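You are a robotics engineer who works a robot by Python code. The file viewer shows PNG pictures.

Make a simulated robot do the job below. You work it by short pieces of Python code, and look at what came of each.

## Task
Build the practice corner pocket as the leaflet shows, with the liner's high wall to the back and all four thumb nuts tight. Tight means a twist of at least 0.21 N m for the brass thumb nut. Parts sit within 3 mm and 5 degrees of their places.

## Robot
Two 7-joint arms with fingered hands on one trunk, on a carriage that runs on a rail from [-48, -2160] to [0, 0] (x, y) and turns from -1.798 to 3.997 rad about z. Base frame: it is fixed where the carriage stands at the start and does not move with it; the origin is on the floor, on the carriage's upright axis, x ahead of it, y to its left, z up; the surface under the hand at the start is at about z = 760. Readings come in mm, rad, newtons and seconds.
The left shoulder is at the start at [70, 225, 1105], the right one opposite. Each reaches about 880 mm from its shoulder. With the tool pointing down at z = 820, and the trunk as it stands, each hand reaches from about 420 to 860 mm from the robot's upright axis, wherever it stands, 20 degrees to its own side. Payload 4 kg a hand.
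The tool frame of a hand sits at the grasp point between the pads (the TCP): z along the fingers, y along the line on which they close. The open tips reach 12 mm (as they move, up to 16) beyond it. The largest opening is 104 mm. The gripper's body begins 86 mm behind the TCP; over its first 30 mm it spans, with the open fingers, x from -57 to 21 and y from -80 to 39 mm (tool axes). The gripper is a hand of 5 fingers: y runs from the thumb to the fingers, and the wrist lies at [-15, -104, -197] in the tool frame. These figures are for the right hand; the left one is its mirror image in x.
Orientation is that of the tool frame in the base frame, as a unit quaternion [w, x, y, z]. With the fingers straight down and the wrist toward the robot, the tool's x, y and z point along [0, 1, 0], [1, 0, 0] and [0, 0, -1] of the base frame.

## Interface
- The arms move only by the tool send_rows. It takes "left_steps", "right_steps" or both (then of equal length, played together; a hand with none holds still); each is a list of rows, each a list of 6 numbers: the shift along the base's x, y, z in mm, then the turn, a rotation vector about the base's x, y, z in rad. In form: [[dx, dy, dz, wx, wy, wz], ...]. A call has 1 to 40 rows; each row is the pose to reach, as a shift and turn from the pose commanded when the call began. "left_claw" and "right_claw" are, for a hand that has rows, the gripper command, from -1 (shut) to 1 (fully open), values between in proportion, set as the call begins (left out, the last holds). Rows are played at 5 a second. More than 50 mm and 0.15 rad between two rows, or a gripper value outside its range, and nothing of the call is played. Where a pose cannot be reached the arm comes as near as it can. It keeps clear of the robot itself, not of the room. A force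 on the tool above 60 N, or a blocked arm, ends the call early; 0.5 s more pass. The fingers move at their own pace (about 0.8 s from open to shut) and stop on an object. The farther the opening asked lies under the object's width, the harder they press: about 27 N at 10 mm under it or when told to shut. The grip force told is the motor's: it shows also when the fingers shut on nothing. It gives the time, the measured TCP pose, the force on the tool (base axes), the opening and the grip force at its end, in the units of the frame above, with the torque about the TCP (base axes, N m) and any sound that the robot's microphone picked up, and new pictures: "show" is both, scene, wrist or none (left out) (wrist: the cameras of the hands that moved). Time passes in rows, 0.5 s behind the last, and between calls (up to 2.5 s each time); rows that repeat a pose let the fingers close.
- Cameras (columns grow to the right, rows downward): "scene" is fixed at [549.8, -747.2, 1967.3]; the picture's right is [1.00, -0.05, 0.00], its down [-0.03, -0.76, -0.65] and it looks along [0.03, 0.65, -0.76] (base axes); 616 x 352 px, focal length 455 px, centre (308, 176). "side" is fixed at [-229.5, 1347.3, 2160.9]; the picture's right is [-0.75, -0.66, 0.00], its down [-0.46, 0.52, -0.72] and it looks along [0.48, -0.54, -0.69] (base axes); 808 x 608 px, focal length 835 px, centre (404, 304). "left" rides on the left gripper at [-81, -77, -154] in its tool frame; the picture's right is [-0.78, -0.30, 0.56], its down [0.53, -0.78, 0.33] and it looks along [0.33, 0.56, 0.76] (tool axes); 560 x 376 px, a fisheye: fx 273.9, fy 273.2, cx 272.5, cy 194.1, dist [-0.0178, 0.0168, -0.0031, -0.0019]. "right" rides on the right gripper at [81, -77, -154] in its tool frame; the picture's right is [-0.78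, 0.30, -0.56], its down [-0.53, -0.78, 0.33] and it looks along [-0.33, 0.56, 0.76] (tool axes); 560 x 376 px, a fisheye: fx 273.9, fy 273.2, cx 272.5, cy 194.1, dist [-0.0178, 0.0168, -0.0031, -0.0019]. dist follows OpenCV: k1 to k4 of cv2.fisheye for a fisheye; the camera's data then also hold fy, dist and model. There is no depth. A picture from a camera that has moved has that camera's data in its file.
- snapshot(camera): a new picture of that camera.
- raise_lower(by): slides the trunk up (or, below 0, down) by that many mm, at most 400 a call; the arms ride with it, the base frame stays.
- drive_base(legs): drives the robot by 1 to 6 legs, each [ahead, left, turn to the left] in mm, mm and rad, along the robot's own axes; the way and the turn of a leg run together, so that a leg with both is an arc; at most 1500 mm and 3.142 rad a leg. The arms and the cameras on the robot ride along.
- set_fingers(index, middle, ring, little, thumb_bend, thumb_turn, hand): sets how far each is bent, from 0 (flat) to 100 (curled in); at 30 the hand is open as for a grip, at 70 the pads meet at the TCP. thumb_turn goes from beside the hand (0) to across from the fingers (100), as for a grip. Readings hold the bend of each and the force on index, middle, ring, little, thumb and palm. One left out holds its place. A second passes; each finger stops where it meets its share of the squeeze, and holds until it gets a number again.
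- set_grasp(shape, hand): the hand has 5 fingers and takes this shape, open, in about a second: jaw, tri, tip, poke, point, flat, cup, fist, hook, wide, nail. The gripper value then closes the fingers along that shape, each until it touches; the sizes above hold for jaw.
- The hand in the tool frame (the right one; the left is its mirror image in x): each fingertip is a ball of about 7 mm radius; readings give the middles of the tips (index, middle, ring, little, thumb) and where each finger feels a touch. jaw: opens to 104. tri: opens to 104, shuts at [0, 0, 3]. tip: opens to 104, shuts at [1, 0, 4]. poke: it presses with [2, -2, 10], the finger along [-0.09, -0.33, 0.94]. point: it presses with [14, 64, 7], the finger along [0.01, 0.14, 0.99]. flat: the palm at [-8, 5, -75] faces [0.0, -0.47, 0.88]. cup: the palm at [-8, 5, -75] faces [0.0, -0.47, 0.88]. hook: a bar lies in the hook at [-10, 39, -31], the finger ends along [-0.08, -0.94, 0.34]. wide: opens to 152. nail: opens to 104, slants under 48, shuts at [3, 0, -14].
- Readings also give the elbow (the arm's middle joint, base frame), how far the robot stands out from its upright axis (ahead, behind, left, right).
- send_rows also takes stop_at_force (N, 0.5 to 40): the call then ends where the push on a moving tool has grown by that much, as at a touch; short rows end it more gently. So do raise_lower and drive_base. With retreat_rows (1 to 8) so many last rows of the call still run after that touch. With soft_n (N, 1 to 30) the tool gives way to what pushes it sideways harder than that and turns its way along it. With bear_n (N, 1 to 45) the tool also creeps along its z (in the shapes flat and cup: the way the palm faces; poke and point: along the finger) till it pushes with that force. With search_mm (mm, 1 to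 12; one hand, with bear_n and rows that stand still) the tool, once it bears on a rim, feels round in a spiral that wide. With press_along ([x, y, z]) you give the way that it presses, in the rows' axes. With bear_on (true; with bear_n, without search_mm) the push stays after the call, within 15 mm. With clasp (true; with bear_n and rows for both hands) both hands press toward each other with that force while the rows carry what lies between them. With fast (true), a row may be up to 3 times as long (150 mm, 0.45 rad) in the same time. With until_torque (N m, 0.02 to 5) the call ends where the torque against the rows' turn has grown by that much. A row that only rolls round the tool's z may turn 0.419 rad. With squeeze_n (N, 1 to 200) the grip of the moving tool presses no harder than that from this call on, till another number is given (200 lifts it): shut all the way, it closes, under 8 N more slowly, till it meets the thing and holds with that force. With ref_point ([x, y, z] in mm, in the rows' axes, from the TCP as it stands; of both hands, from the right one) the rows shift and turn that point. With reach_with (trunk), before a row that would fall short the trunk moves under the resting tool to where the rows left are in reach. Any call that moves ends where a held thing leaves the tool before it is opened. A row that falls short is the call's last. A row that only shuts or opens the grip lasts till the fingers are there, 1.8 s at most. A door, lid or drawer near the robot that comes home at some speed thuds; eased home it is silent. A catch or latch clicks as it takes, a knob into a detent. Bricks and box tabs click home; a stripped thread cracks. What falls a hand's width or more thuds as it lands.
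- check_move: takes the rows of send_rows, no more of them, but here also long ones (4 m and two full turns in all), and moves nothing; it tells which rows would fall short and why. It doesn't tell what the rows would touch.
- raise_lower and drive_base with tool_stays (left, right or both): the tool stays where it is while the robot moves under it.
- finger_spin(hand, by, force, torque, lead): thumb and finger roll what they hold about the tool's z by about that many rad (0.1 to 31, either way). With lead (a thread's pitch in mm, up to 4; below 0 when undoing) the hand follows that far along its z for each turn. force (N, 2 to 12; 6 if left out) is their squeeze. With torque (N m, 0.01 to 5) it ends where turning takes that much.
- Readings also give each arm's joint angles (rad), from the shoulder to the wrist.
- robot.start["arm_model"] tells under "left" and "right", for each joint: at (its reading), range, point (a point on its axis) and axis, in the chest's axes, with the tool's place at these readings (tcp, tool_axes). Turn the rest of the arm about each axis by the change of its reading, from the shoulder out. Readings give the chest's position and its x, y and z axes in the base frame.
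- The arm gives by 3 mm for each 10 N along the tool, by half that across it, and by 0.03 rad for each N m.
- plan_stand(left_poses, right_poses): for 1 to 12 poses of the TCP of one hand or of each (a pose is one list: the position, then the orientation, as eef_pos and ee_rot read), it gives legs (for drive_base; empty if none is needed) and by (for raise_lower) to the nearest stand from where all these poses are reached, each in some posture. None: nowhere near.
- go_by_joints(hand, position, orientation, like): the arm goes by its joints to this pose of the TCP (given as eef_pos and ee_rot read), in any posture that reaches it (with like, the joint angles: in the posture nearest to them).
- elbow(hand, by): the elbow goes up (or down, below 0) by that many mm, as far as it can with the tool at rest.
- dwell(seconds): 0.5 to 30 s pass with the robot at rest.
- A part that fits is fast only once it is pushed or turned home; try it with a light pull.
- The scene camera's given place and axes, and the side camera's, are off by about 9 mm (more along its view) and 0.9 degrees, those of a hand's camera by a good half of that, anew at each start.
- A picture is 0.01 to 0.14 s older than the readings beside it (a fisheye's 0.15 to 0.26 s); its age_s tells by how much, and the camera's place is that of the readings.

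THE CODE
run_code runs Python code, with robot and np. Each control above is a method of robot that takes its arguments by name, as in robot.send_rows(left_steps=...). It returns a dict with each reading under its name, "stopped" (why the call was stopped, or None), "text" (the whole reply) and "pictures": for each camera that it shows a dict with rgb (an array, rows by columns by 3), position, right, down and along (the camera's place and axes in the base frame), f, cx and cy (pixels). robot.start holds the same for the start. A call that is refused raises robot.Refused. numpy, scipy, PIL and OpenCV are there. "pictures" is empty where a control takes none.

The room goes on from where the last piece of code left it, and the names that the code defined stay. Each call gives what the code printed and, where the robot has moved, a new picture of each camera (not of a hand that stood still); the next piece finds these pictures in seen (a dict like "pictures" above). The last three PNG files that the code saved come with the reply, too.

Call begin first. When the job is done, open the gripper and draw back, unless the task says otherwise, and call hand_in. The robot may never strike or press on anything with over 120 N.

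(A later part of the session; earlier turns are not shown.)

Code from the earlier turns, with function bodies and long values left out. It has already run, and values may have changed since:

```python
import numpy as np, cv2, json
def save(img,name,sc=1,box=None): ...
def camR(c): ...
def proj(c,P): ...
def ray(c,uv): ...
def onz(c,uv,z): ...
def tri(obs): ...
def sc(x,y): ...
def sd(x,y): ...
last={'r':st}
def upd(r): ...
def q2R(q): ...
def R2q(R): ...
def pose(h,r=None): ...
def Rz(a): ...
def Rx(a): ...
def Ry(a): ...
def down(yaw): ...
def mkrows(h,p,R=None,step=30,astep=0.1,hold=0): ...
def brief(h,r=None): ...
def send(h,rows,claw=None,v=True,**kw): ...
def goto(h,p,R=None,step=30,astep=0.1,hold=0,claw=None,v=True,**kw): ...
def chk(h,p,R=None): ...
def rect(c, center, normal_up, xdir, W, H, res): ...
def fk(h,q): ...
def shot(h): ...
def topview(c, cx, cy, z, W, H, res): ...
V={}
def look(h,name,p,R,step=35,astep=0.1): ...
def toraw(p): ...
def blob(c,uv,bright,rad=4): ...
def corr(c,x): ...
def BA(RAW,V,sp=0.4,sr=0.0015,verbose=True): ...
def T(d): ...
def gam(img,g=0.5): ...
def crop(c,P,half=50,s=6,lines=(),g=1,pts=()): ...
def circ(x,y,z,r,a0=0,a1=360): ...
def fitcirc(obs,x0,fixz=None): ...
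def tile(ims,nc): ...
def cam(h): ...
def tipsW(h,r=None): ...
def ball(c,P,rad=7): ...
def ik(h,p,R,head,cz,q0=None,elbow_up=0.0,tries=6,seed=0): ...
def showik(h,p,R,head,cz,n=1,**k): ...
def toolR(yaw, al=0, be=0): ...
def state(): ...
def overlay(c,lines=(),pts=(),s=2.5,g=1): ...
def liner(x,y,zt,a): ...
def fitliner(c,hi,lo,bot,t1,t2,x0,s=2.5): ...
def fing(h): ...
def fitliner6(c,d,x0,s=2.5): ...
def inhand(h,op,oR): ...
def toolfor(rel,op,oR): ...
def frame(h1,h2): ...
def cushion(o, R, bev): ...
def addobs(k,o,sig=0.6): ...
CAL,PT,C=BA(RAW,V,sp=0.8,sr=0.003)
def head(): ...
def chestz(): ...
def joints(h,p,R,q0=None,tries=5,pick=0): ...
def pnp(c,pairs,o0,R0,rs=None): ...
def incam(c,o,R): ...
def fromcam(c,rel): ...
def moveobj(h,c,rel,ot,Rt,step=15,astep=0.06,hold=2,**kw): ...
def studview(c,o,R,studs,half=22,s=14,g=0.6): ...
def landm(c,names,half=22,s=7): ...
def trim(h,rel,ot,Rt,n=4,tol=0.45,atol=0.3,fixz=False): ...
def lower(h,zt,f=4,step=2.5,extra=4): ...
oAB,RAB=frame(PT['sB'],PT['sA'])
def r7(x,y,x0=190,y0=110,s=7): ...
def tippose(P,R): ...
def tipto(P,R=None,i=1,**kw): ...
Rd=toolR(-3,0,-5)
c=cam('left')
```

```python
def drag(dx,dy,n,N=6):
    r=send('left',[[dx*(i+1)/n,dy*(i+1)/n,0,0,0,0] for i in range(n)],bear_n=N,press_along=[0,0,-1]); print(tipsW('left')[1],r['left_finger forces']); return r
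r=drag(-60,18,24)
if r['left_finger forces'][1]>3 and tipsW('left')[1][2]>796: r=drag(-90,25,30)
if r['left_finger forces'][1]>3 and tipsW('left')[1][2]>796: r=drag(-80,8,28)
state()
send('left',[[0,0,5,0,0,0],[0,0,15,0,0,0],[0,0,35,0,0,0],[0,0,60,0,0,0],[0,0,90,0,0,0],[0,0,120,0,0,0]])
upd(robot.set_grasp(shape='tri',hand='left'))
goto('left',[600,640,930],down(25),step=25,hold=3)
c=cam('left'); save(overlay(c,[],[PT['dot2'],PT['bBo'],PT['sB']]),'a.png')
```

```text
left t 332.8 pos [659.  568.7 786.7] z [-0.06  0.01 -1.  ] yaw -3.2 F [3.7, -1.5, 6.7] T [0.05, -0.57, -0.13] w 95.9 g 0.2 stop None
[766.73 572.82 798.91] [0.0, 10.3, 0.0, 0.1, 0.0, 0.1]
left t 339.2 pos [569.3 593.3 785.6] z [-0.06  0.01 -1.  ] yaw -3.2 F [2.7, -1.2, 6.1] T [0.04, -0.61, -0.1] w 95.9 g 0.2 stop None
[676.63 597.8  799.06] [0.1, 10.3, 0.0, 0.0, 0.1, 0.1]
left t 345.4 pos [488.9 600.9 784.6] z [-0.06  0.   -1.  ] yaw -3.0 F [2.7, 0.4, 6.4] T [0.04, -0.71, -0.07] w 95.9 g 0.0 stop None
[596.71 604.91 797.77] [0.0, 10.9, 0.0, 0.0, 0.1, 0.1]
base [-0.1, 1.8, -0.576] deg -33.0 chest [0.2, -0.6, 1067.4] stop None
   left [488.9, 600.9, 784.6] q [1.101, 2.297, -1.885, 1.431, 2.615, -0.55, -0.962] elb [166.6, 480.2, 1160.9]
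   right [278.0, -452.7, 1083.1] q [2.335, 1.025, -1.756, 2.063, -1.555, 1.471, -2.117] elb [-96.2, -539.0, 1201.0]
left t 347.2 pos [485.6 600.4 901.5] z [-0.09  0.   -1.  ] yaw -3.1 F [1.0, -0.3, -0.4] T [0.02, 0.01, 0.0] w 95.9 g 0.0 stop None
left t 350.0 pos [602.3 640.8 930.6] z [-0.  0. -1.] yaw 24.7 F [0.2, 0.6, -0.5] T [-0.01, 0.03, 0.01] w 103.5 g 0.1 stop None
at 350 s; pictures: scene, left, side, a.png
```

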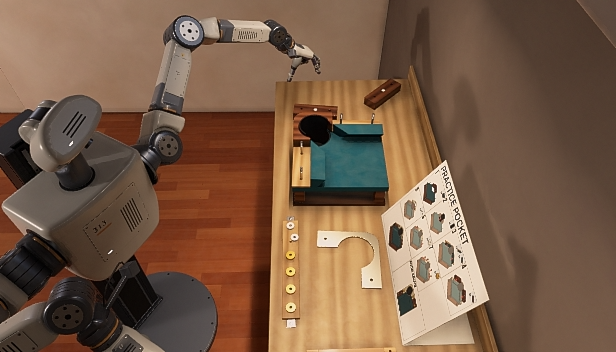

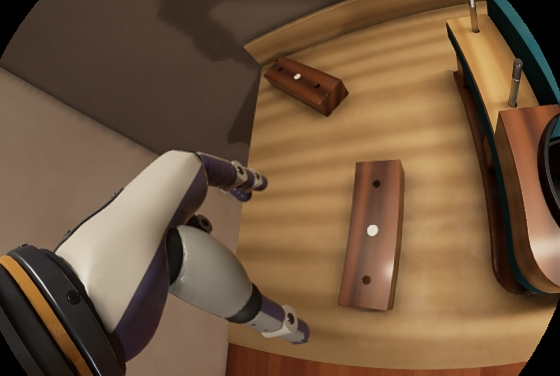

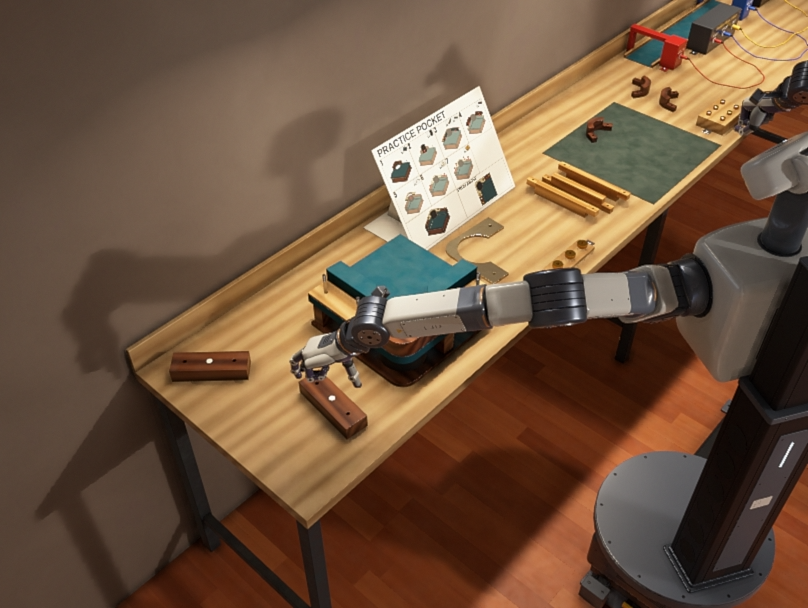

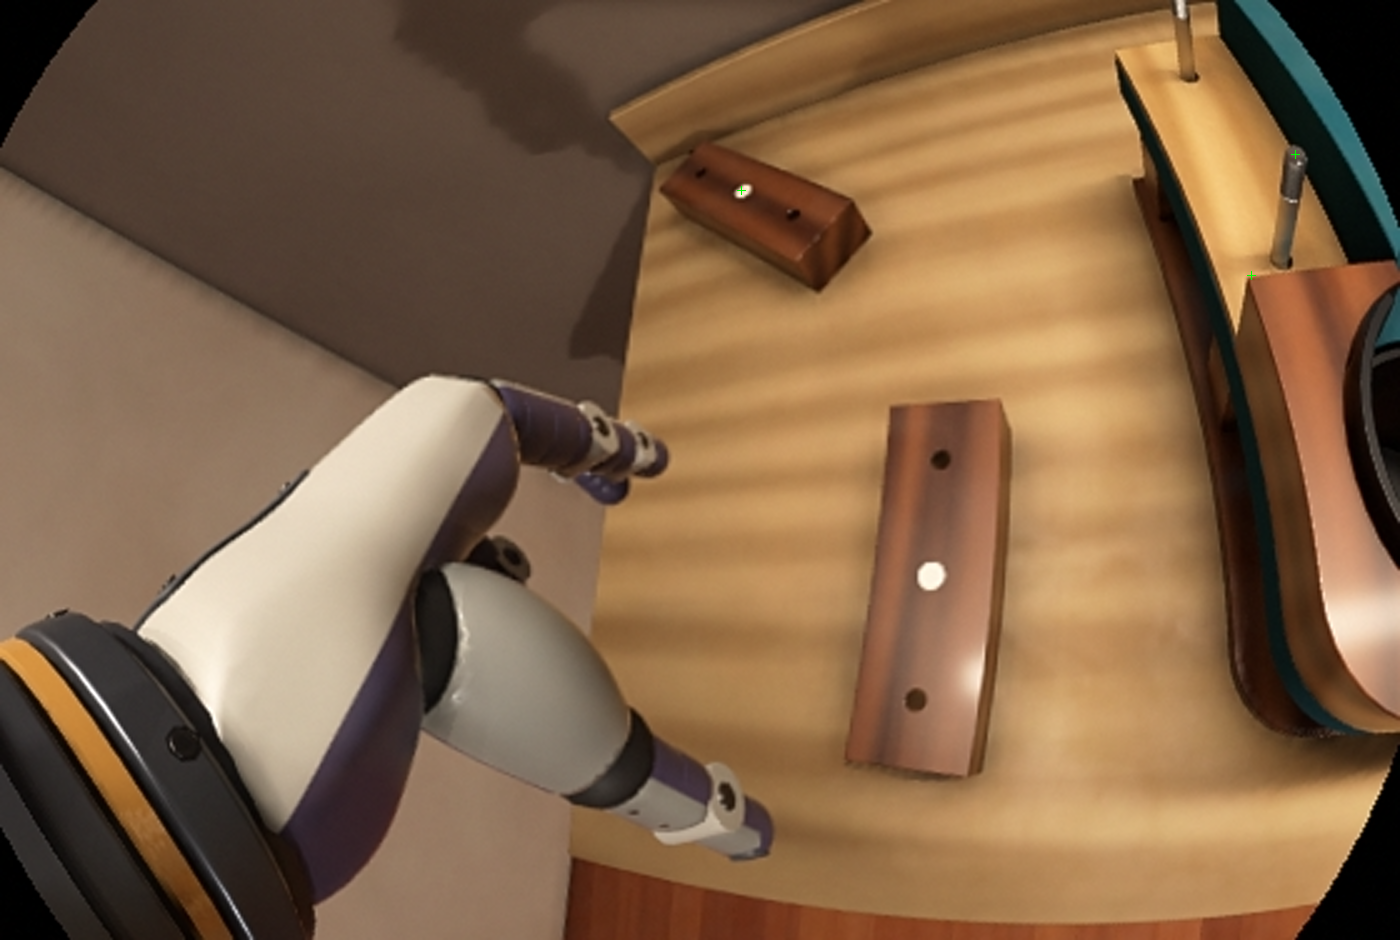

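```python
def railm(o,R):
    L=np.array([(-85,-28,0),(-85,28,0),(85,28,0),(85,-28,0),(-85,-28,0)],float)
    top=np.concatenate([np.linspace(L[i],L[i+1],12) for i in range(4)])
    return [top@R.T+o,(top+[0,0,-35])@R.T+o]+[circ(x,0,0,4.8)@R.T+o for x in(-55,55)]
ha=onz(c,blob(c,toraw((916,699)),False,6),795); hb=onz(c,blob(c,toraw((941,459)),False,6),795)
o3,R3=frame(ha,hb); print(o3,np.linalg.norm(ha-hb))
for p in [(890,407),(1001,400),(845,762),(968,774),(931,576)]: print(R3.T@(onz(c,toraw(p),795)-o3))
yaw3=np.degrees(np.arctan2(R3[1,1],R3[0,1])); Rg=down(yaw3); pg=o3+[0,0,-4]; print(pg,yaw3)
r=upd(robot.drive_base(legs=[[0,0,float(np.radians(8))]],tool_stays='left'))
chk('left',pg+[0,0,80],Rg); chk('left',pg,Rg)
goto('left',pg+[0,0,110],Rg,step=25,claw=0.6)
goto('left',pg+[0,0,35],Rg,step=15,hold=3); state()
c=cam('left'); save(overlay(c,railm(o3,R3)+[ball(c,P) for P in tipsW('left')[[0,1,4]]]),'a.png')
```

```text
[644.32 598.2  795.  ] 110.21460648454355
[83.84 27.86  0.  ]
[ 83.95 -28.56   0.  ]
[-86.41  27.01   0.  ]
[-83.9  -28.46   0.  ]
[-0.3  -0.02  0.  ]
[644.32 598.2  791.  ] 81.41995299484448
every row is in reach
left fingertips at the last pose, as now bent (base frame): [[662.0, 655.0, 868.0], [644.0, 659.0, 867.0], [618.0, 596.0, 926.0], [607.0, 597.0, 932.0], [635.0, 540.0, 869.0]]
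every row is in reach
left fingertips at the last pose, as now bent (base frame): [[662.0, 655.0, 788.0], [644.0, 659.0, 787.0], [618.0, 596.0, 846.0], [607.0, 597.0, 852.0], [635.0, 540.0, 789.0]]
left t 354.3 pos [643.5 597.8 900.8] z [ 0. -0. -1.] yaw 81.7 F [-0.6, 0.4, 0.3] T [-0.02, 0.0, -0.02] w 84.6 g 0.0 stop None
left t 356.0 pos [645.4 598.6 826.1] z [-0.  0. -1.] yaw 81.1 F [-0.4, -1.0, 0.3] T [0.0, -0.04, -0.01] w 84.6 g 0.0 stop None
base [1.4, -1.8, -0.432] deg -24.8 chest [0.3, 0.0, 1068.2] stop None
   left [645.4, 598.6, 826.1] q [-0.717, 2.286, -0.709, 1.236, 2.211, -0.572, 1.531] elb [408.9, 351.2, 1216.4]
   right [339.7, -408.9, 1083.4] q [2.335, 1.025, -1.756, 2.063, -1.555, 1.471, -2.117] elb [-18.4, -546.7, 1201.0]
at 356 s; pictures: scene, right, left, side, a.png
```

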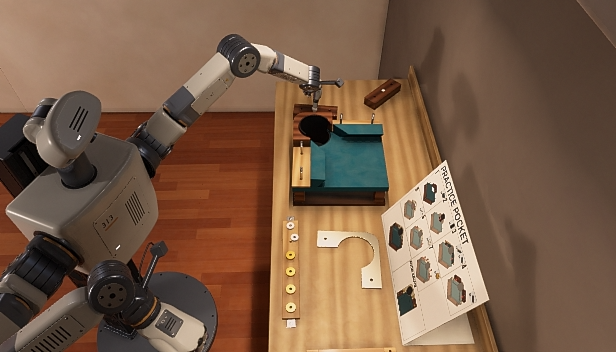

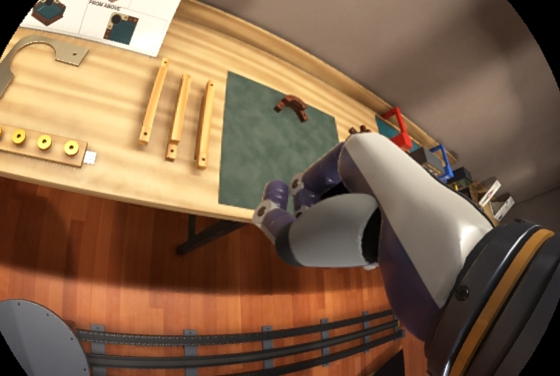

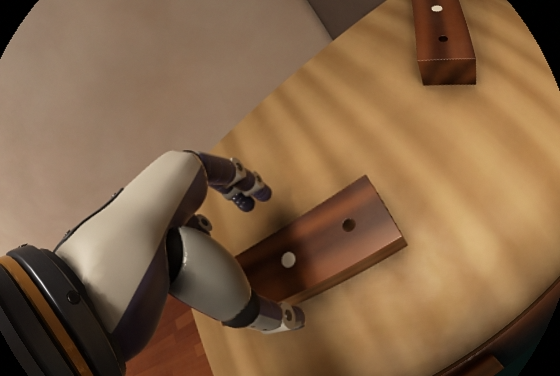

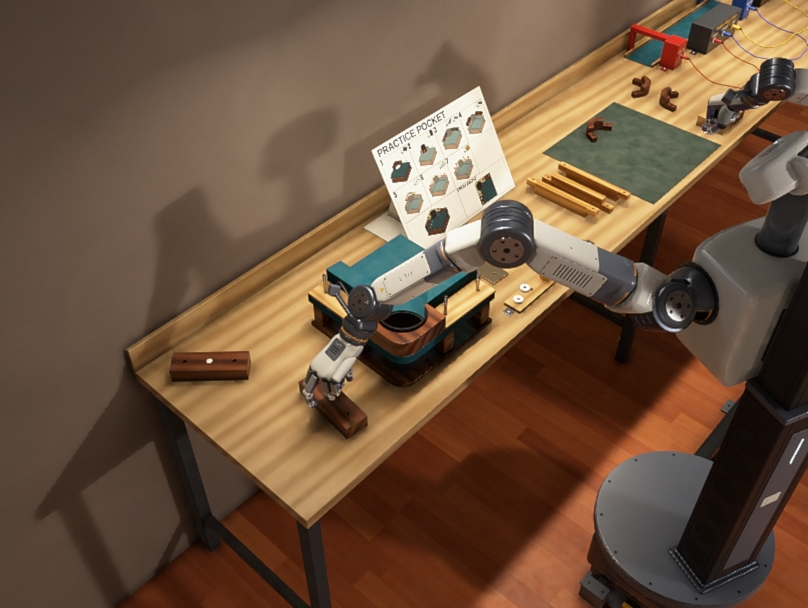

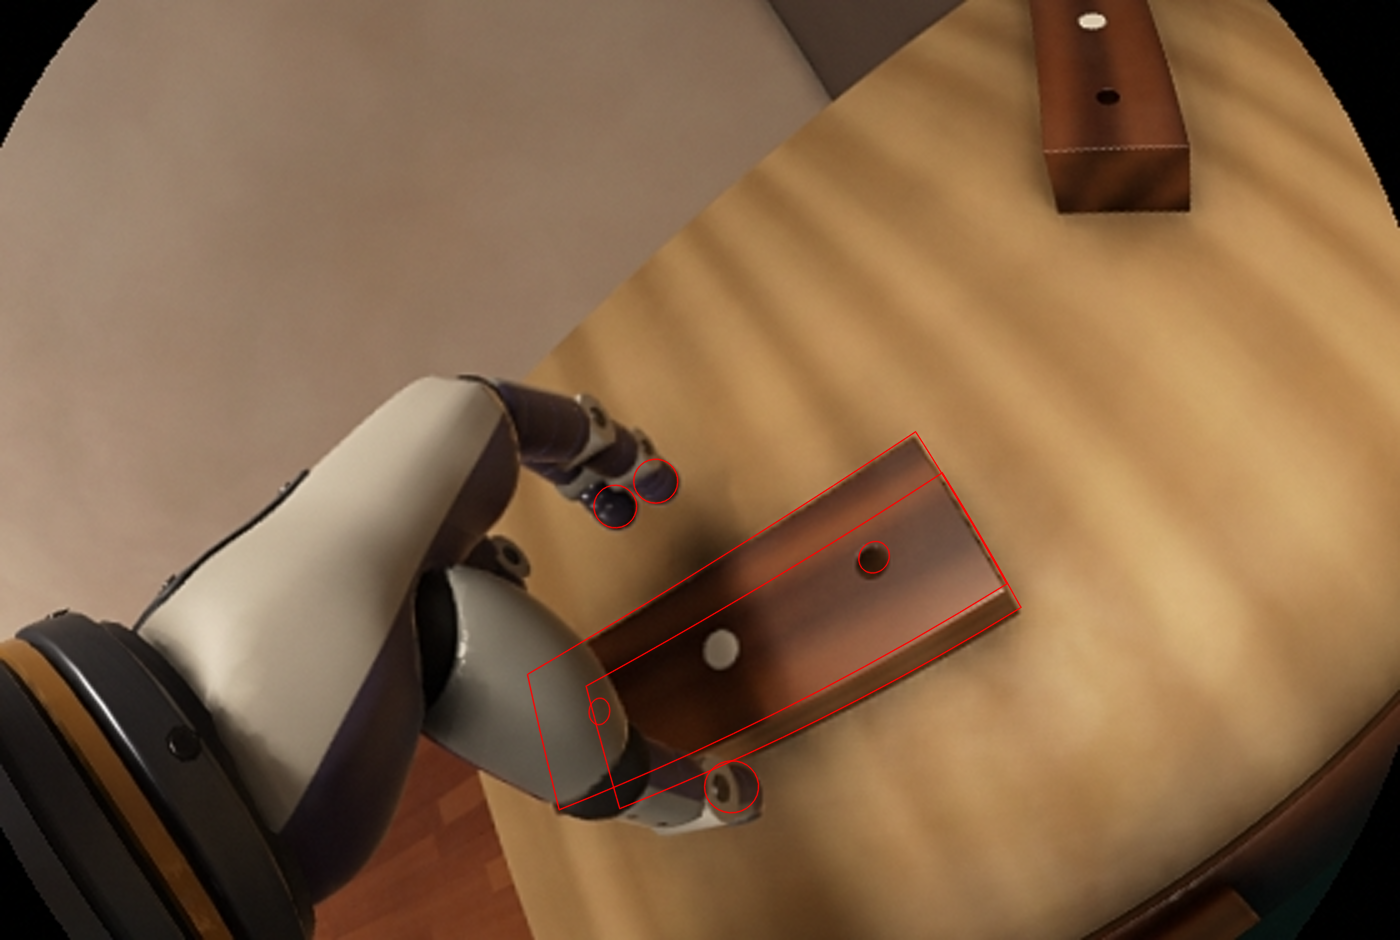

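```python
pg=o3+[-0.5,-0.5,-5]
r=goto('left',pg,Rg,step=7,stop_at_force=4)
assert r['stopped'] is None and np.linalg.norm(pose('left')[0]-pg)<3
send('left',[[0]*6]*6,claw=-1,squeeze_n=20); fing('left')
V['g0']=cam('left')
send('left',[[0,0,z,0,0,0] for z in (3,6,10,15,20,30,40,50,60,60,60,60)]); fing('left'); print(last['r'].get('left_mean force'))
V['g1']=cam('left')
save(overlay(V['g0'],railm(o3,R3),g=0.7),'a.png'); save(overlay(V['g1'],railm(o3+[0,0,60],R3),g=0.7),'b.png')
```

```text
left t 357.9 pos [642.6 599.8 790.6] z [ 0.  0. -1.] yaw 81.6 F [0.3, -0.4, -0.2] T [-0.01, 0.02, 0.02] w 84.6 g 0.0 stop None
left t 360.6 pos [642.5 600.2 790.8] z [ 0.  0. -1.] yaw 81.6 F [-0.1, 1.1, 0.3] T [0.01, -0.02, 0.04] w 47.8 g 20.1 stop None
  bend [51.0, 51.0, 100.0, 100.0, 52.0, 100.0] ff [9.6, 9.9, 0.0, 0.0, 18.7, 0.0] w 47.8 g 20.1
  tips [[-9.4, 31.0, 3.9], [8.3, 30.7, 4.9], [24.2, -6.1, -64.2], [37.1, -6.1, -70.0], [-0.2, -34.3, 2.9]]
   left_touch [[-9.4, 27.0, 3.9], [8.6, 26.8, 4.4], None, None, [-0.7, -28.9, 2.7]]
left t 363.3 pos [643.  599.7 851.6] z [ 0.  0. -1.] yaw 81.6 F [-0.5, -0.4, -1.7] T [-0.04, 0.01, 0.0] w 47.5 g 19.8 stop None
  bend [51.0, 51.0, 100.0, 100.0, 52.0, 100.0] ff [9.5, 9.4, 0.0, 0.0, 19.0, 0.1] w 47.5 g 19.8
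  tips [[-9.4, 31.0, 3.9], [8.3, 30.7, 4.9], [25.6, -5.3, -65.2], [37.1, -6.1, -70.0], [-0.2, -34.3, 2.9]]
   left_touch [[-8.6, 26.4, 3.8], [8.1, 26.9, 4.0], None, None, [0.1, -30.2, 3.1]]
[-0.18, -0.26, -2.22]
at 363 s; pictures: scene, left, side, a.png, b.png
```

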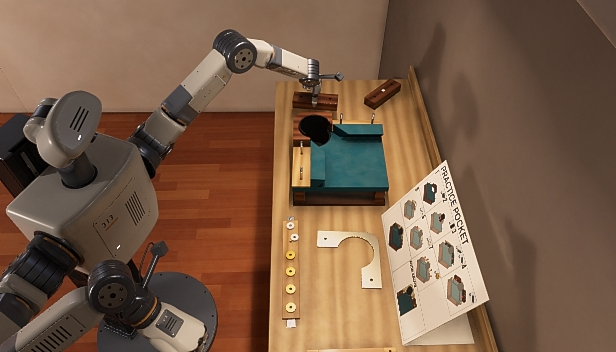

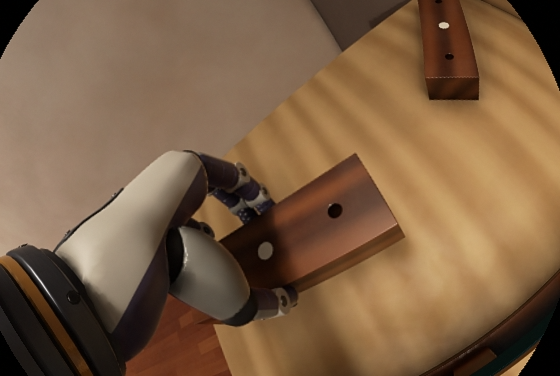

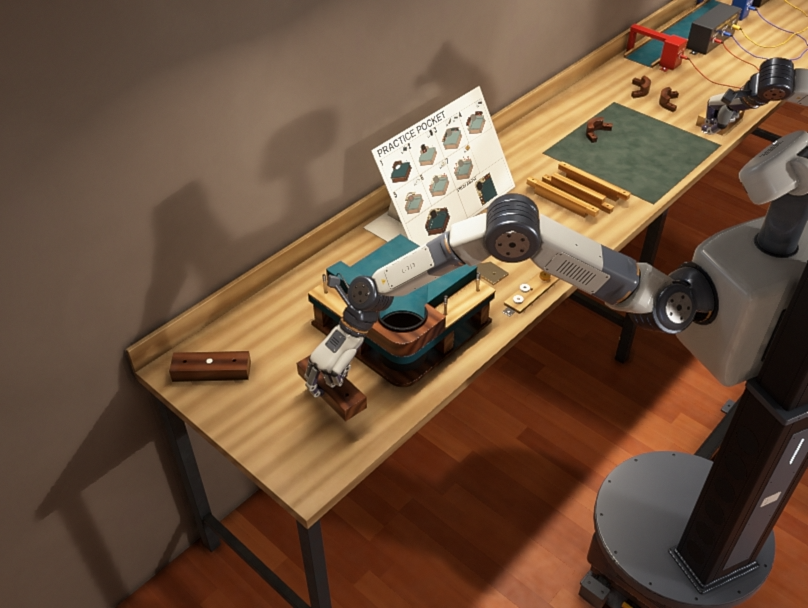

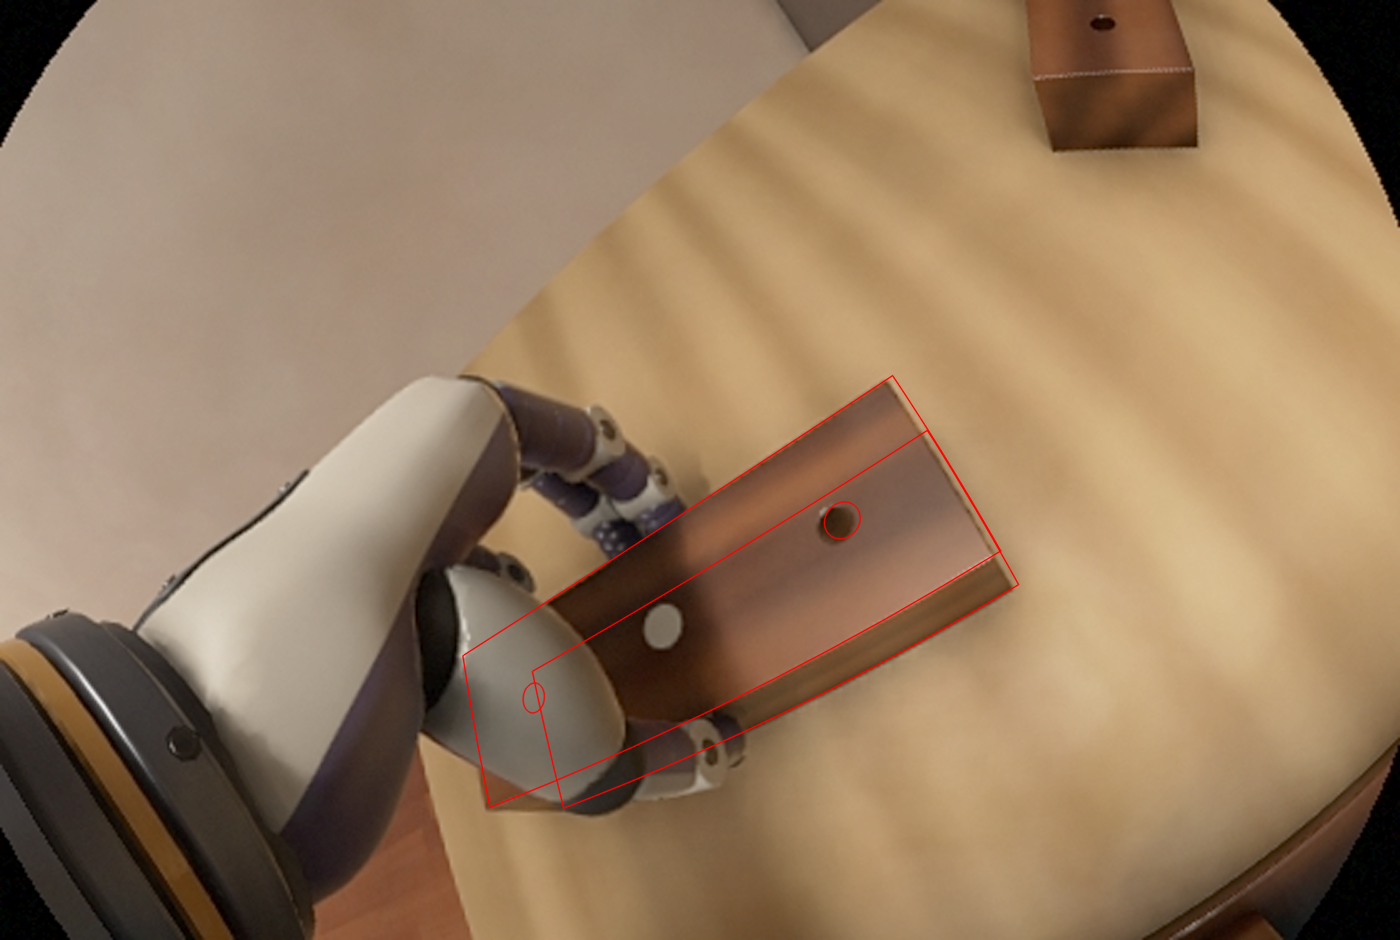

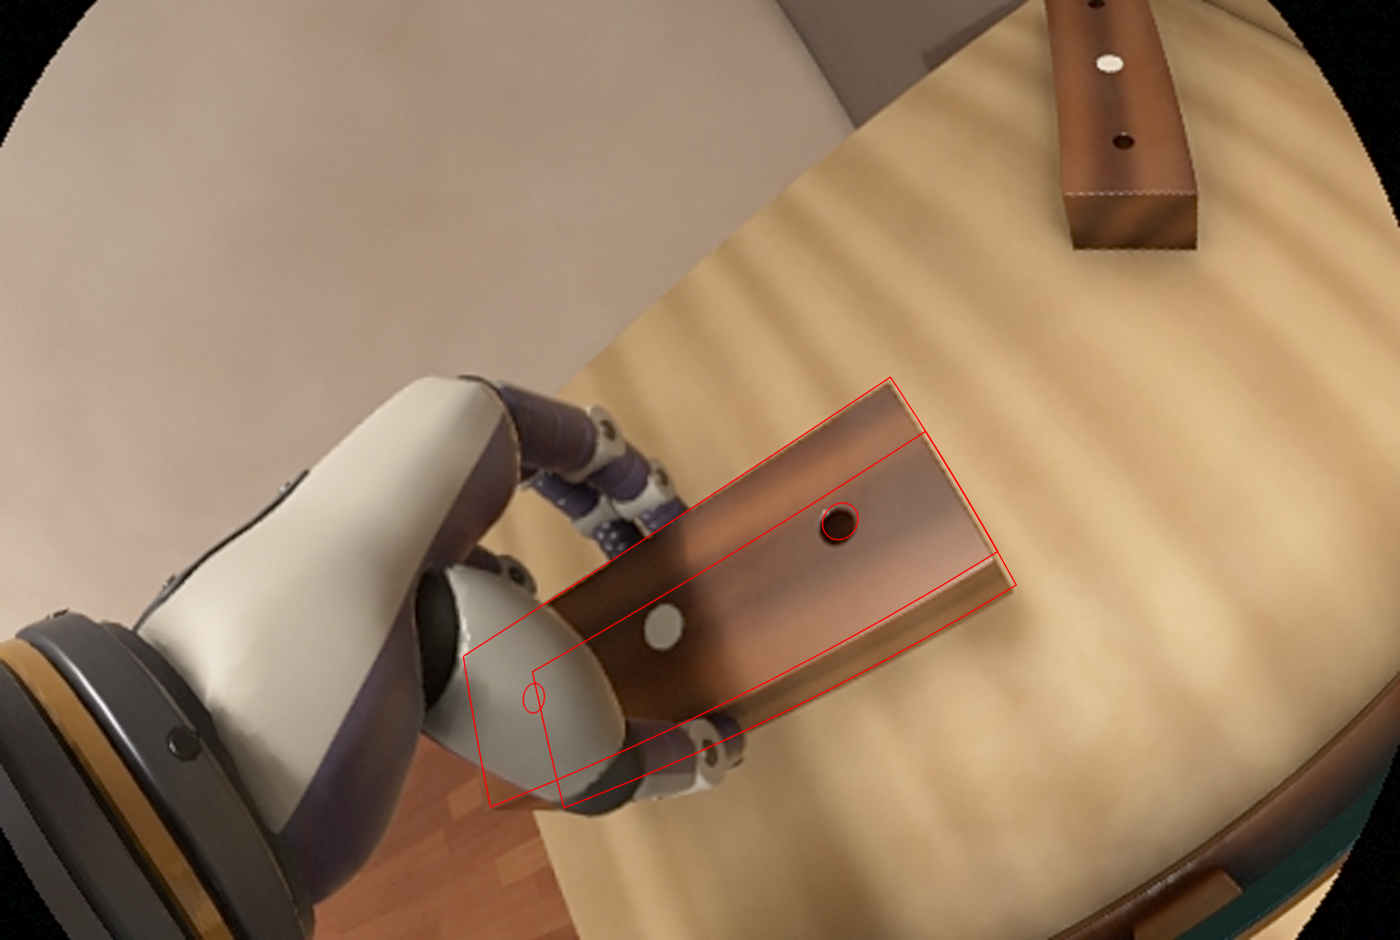

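```python
c=V['g1']
o,R=pnp(c,[((0,0,0),blob(c,toraw((664,626)),True,10),0.3),((55,0,0),toraw((838,525)),0.4),((85,28,0),toraw((887,383)),0.7),((85,-28,0),toraw((995,558)),0.7),((85,-28,-35),toraw((1012,590)),0.8),((-85,-28,0),toraw((488,808)),0.8)],o3+[0,0,60],R3,rs=0.01)
KC=incam(c,o,R)
r=upd(robot.raise_lower(by=130)); state()
r=goto('left',[720,450,985],down(85),step=20); state()
r=upd(robot.drive_base(legs=[[0,0,float(np.radians(-15))]],tool_stays='left')); state()
c=cam('left'); ZS=921
moveobj('left',c,KC,np.r_[oAB[:2]+RAB[:2,:2]@[0,-50],975],RAB)
c=cam('left')
moveobj('left',c,KC,np.r_[oAB[:2]+RAB[:2,:2]@[0,60],ZS+41],RAB,step=15,hold=3)
c=cam('left'); o,R=fromcam(c,KC); state(); fing('left')
save(overlay(c,railm(o,R)[:1]+railm(o,R)[2:],[PT[n] for n in ['sA','sB','dot2','sC','bBi','bCi']]),'a.png')
```

```text
pnp d [-1.29 -0.56  0.68] [ 0.21  0.24 -0.22] res [ 1.3 -0.1 -1.4  0.7  0.5 -1.2 -0.3 -0.1  0.4  0.  -1.2  0.4]
base [1.4, -1.8, -0.432] deg -24.8 chest [1.2, 0.1, 1197.2] stop None
   left [642.1, 599.8, 980.0] q [-0.651, 2.32, -0.754, 1.255, 2.244, -0.602, 1.489] elb [400.0, 350.1, 1363.5]
   right [341.2, -407.2, 1214.3] q [2.339, 1.023, -1.759, 2.063, -1.552, 1.47, -2.117] elb [-19.2, -548.1, 1330.4]
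left t 367.8 pos [721.4 448.7 985. ] z [-0. -0. -1.] yaw 84.8 F [0.2, -0.7, -2.8] T [0.03, 0.05, 0.0] w 46.6 g 20.3 stop None
base [1.4, -1.8, -0.432] deg -24.8 chest [0.9, -0.1, 1196.7] stop None
   left [721.4, 448.7, 985.0] q [-0.778, 2.337, -0.195, 1.213, 1.911, -1.026, 1.868] elb [425.1, 324.8, 1349.0]
   right [340.6, -408.7, 1214.1] q [2.34, 1.023, -1.758, 2.059, -1.552, 1.471, -2.119] elb [-16.5, -548.4, 1327.0]
base [-1.7, -2.2, -0.695] deg -39.8 chest [0.9, -0.0, 1196.9] stop None
   left [719.9, 451.1, 983.8] q [-0.3, 2.169, -0.763, 1.332, 1.845, -0.944, 1.871] elb [432.4, 309.5, 1361.4]
   right [225.3, -482.5, 1213.3] q [2.34, 1.023, -1.758, 2.059, -1.552, 1.471, -2.119] elb [-161.2, -525.3, 1326.6]
left t 372.5 pos [770.9 377.7 972. ] z [ 0.01 -0.   -1.  ] yaw 87.6 F [-0.3, -0.5, -2.7] T [0.0, 0.01, 0.0] w 46.6 g 19.8 stop None
left t 374.8 pos [779.8 487.1 959.2] z [ 0.01 -0.   -1.  ] yaw 87.6 F [0.2, 0.7, -2.0] T [0.03, 0.04, -0.02] w 46.6 g 20.4 stop None
base [-1.7, -2.2, -0.695] deg -39.8 chest [-0.4, -0.0, 1195.0] stop None
   left [779.8, 487.1, 959.2] q [-0.689, 1.97, -0.358, 0.852, 1.899, -1.056, 1.663] elb [471.8, 310.1, 1282.2]
   right [225.1, -482.7, 1213.2] q [2.34, 1.023, -1.758, 2.059, -1.552, 1.471, -2.119] elb [-158.0, -522.9, 1326.4]
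  bend [52.0, 51.0, 100.0, 100.0, 54.0, 100.0] ff [9.9, 9.4, 0.0, 0.0, 19.2, 0.0] w 46.6 g 20.4
  tips [[-8.2, 31.2, 4.7], [8.3, 30.7, 4.9], [25.6, -5.3, -65.2], [37.1, -6.1, -70.0], [-0.2, -34.3, 2.9]]
   left_touch [[-7.5, 27.3, 4.2], [8.7, 26.6, 4.7], None, None, [-0.1, -30.3, 2.3]]
at 375 s; pictures: scene, right, left, side, a.png
```

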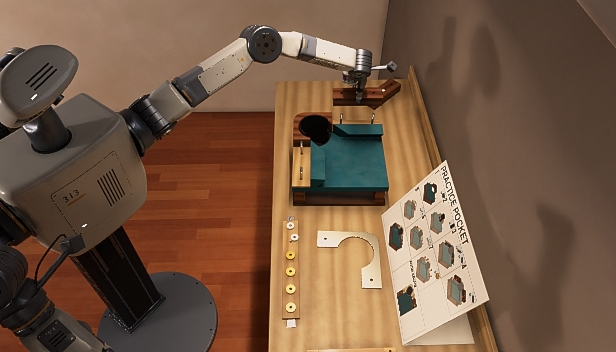

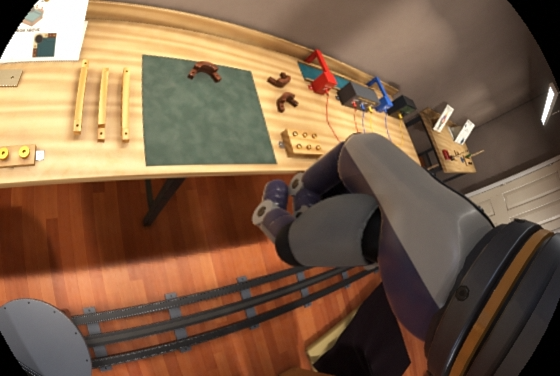

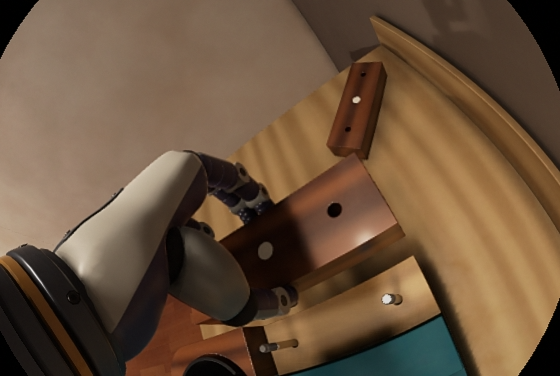

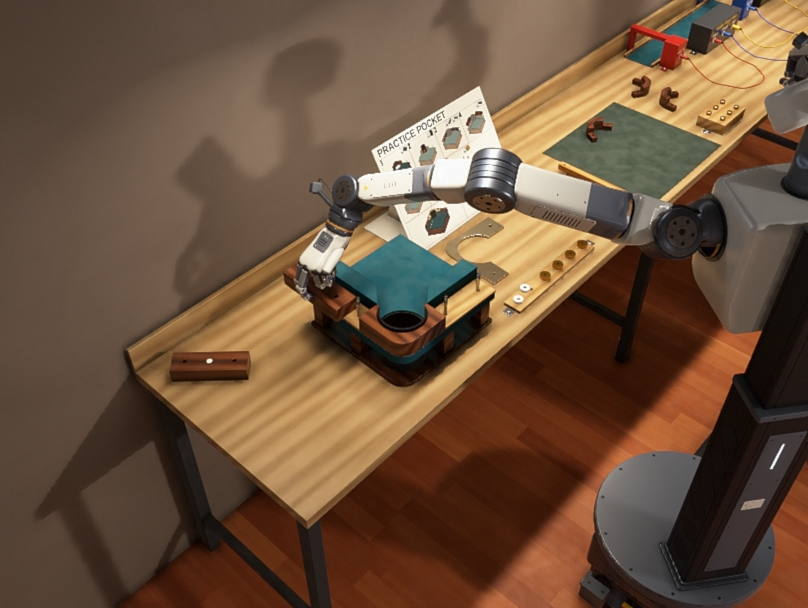

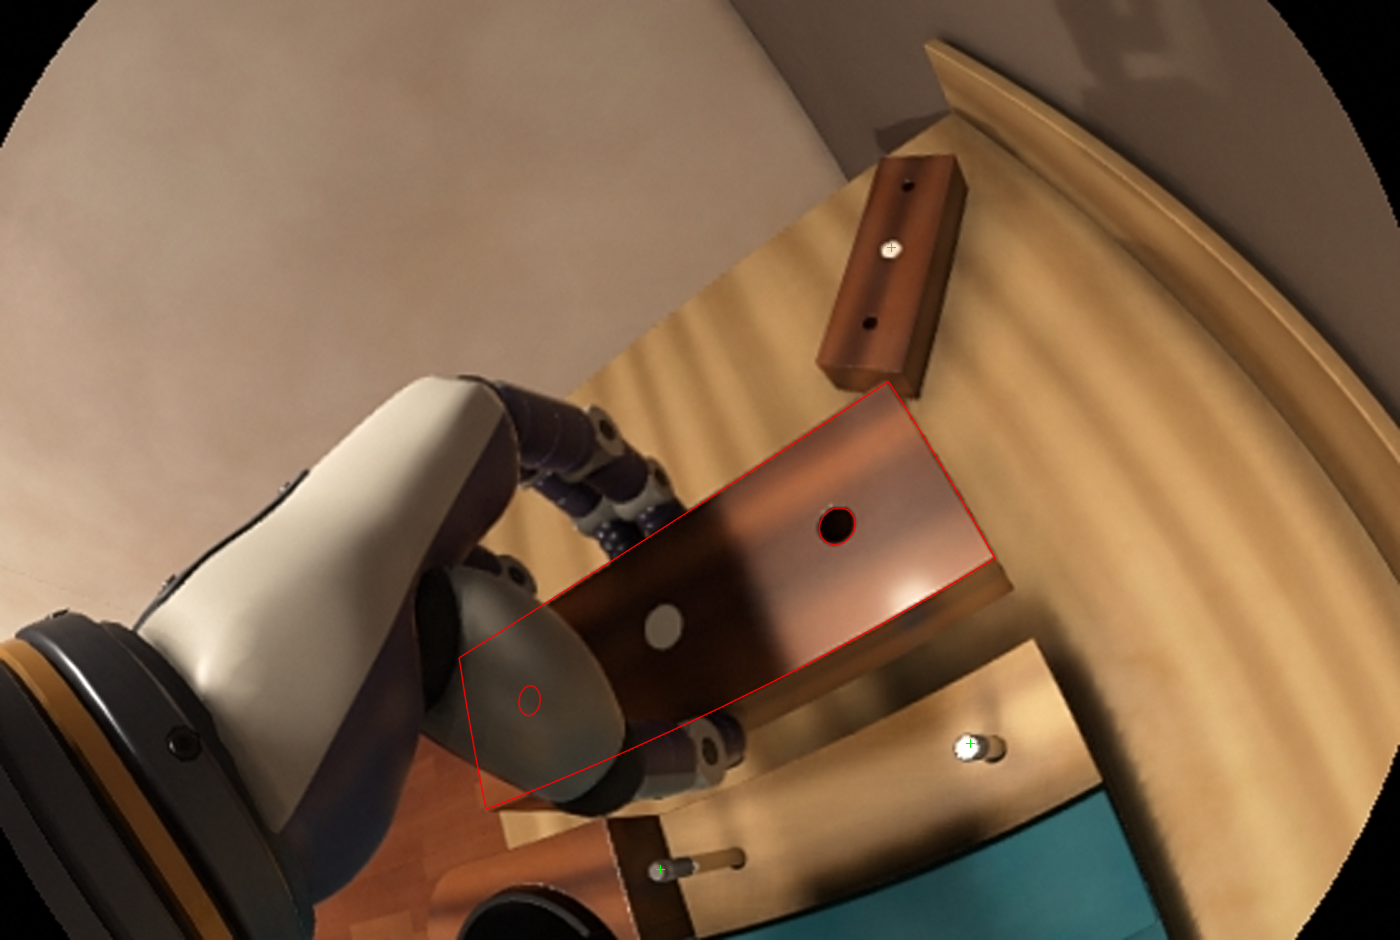

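```python
sa=onz(c,blob(c,toraw((966,747)),True,6),ZS); sb=onz(c,toraw((657,872)),ZS); print(sa,sb,np.linalg.norm(sa-sb),PT['sA'],PT['sB'])
oS,RS=frame(sb,sa); print(oS,np.degrees(np.arctan2(RS[1,0],RS[0,0])))
RS=Rz((np.degrees(np.arctan2(RS[1,0],RS[0,0]))-2.9)/2)
tgt=np.r_[0.7*oS[:2]+0.3*np.array([775.4,426.2]),ZS+39.5]; print(tgt)
moveobj('left',c,KC,tgt,RS,step=10)
c=trim('left',KC,tgt,RS)
r=send('left',[[0,0,-1.5*(i+1),0,0,0] for i in range(12)],stop_at_force=2.5); fing('left')
c=cam('left'); o,R=fromcam(c,KC); print(o)
save(overlay(c,railm(o,R)[:1]+railm(o,R)[2:],[PT[n] for n in ['sA','sB','dot2','sC','bBi','bCi']],g=0.7),'a.png')
```

```text
[830.22 422.47 921.  ] [720.72 427.99 921.  ] 109.63549904716695 [831.41 423.34 919.5 ] [721.25 428.92 919.2 ]
[775.47 425.23 921.  ] -2.88444770146521
[775.45 425.52 960.5 ]
left t 376.5 pos [778.  428.5 953.6] z [ 0.01 -0.   -1.  ] yaw 87.6 F [-0.7, 0.6, -3.1] T [-0.03, 0.0, 0.01] w 46.6 g 20.2 stop None
 trim [-1.24 -2.49  1.77] [0.   0.1  0.03]
 trim [-0.3   0.1   0.21] [-0.07 -0.46 -0.03]
left t 378.9 pos [773.6 427.9 951.9] z [-0. -0. -1.] yaw 87.6 F [0.2, -0.8, -2.6] T [0.02, 0.0, 0.01] w 46.7 g 20.1 stop stopped in row 6 (left hand): the force on the tool changed by as much as was asked; the commanded pose now lies on the row's line, as far along as the tool got
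  bend [52.0, 52.0, 100.0, 100.0, 54.0, 100.0] ff [10.1, 9.4, 0.0, 0.1, 19.6, 0.0] w 46.7 g 20.1
  tips [[-8.2, 31.2, 4.7], [8.3, 30.7, 4.9], [25.6, -5.3, -65.2], [37.1, -6.1, -70.0], [0.1, -34.5, 2.2]]
   left_touch [[-8.0, 27.2, 3.7], [7.9, 27.2, 3.8], None, None, [0.1, -29.6, 3.3]]
[775.76 424.87 956.15]
at 379 s; pictures: scene, left, side, a.png
```

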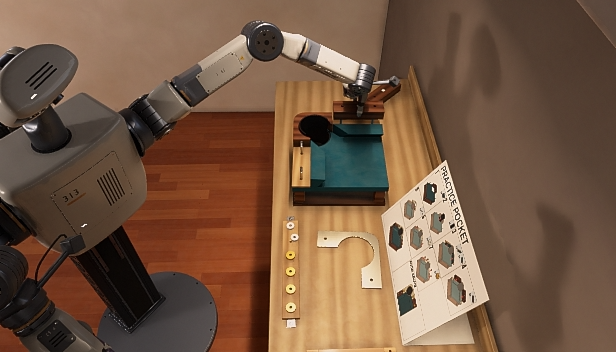

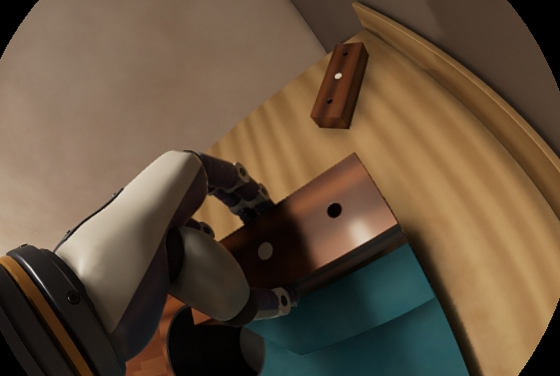

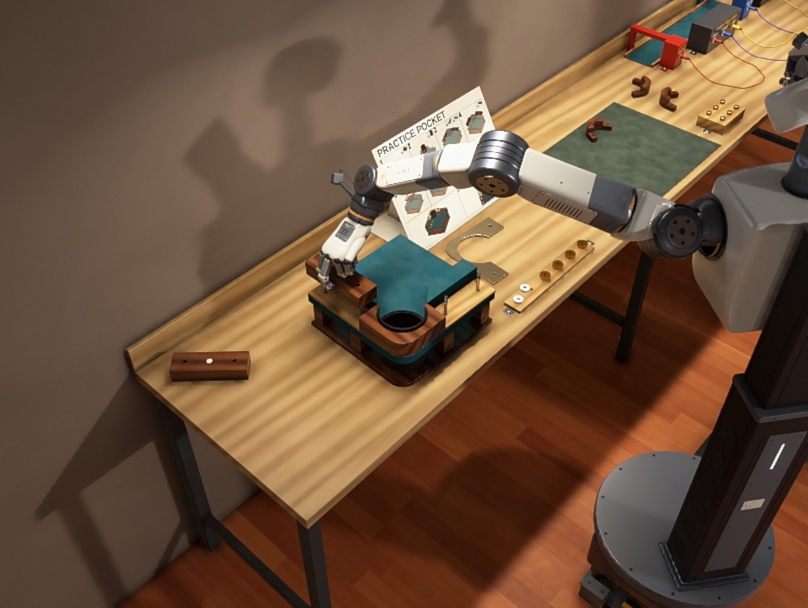

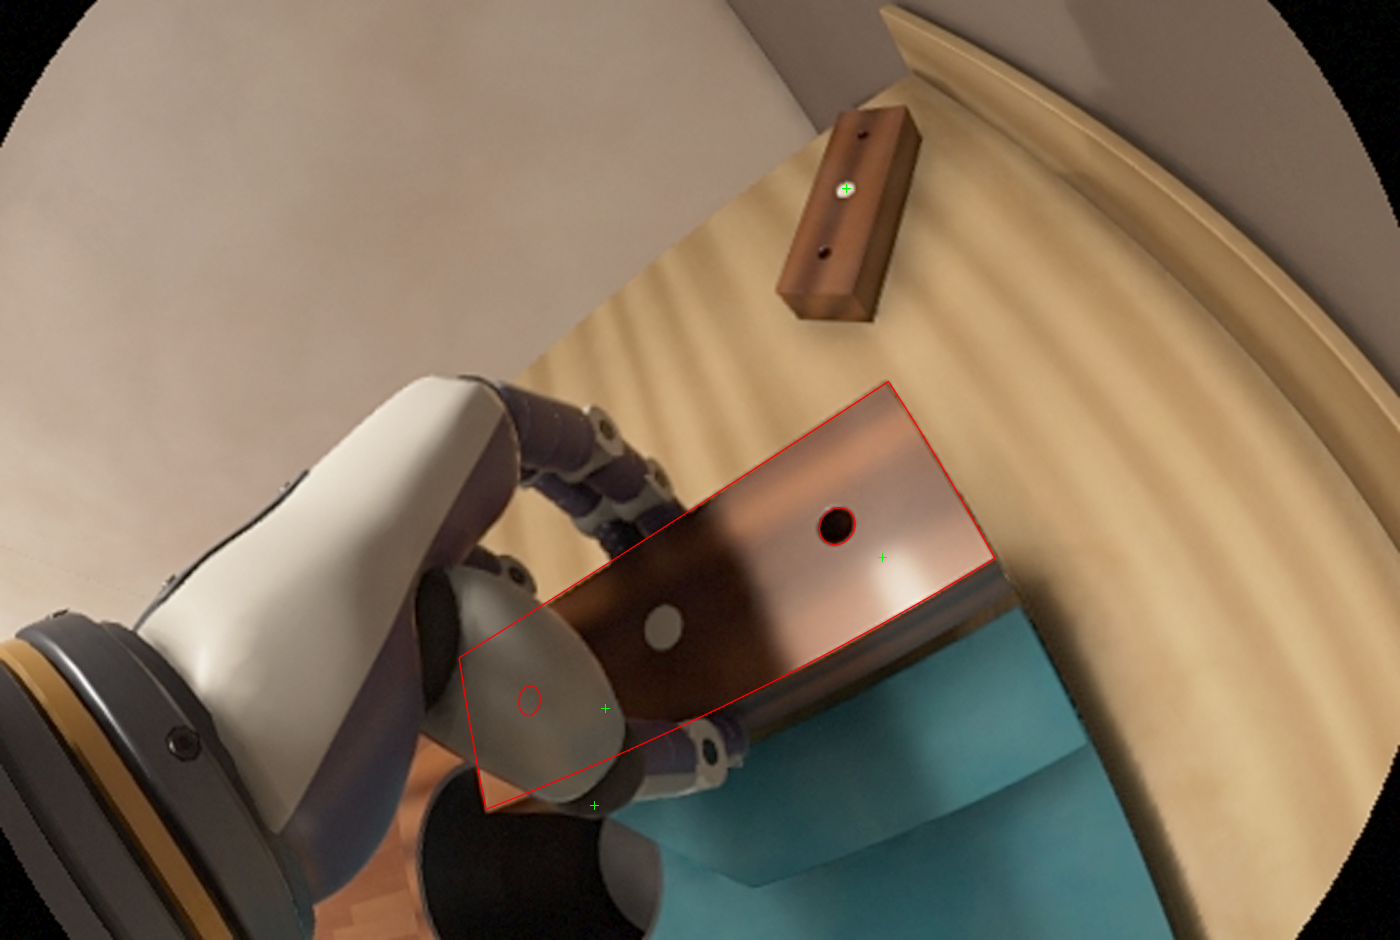

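```python
r=send('left',[[0]*6]*8,bear_n=4); print(r.get('left_mean force'))
c=cam('left'); o,R=fromcam(c,KC); print(o)
save(overlay(c,railm(o,R)[:1]+railm(o,R)[2:],[PT[n] for n in ['sA','sB','dot2','sC','bBi','bCi']],g=0.7),'a.png')
```

```text
left t 380.7 pos [773.4 427.8 951.7] z [-0. -0. -1.] yaw 87.5 F [0.1, -1.7, 1.2] T [0.0, 0.0, -0.04] w 46.3 g 19.9 stop None
[-0.04, -0.11, 1.15]
[775.59 424.7  955.85]
at 381 s; pictures: scene, side, a.png
```

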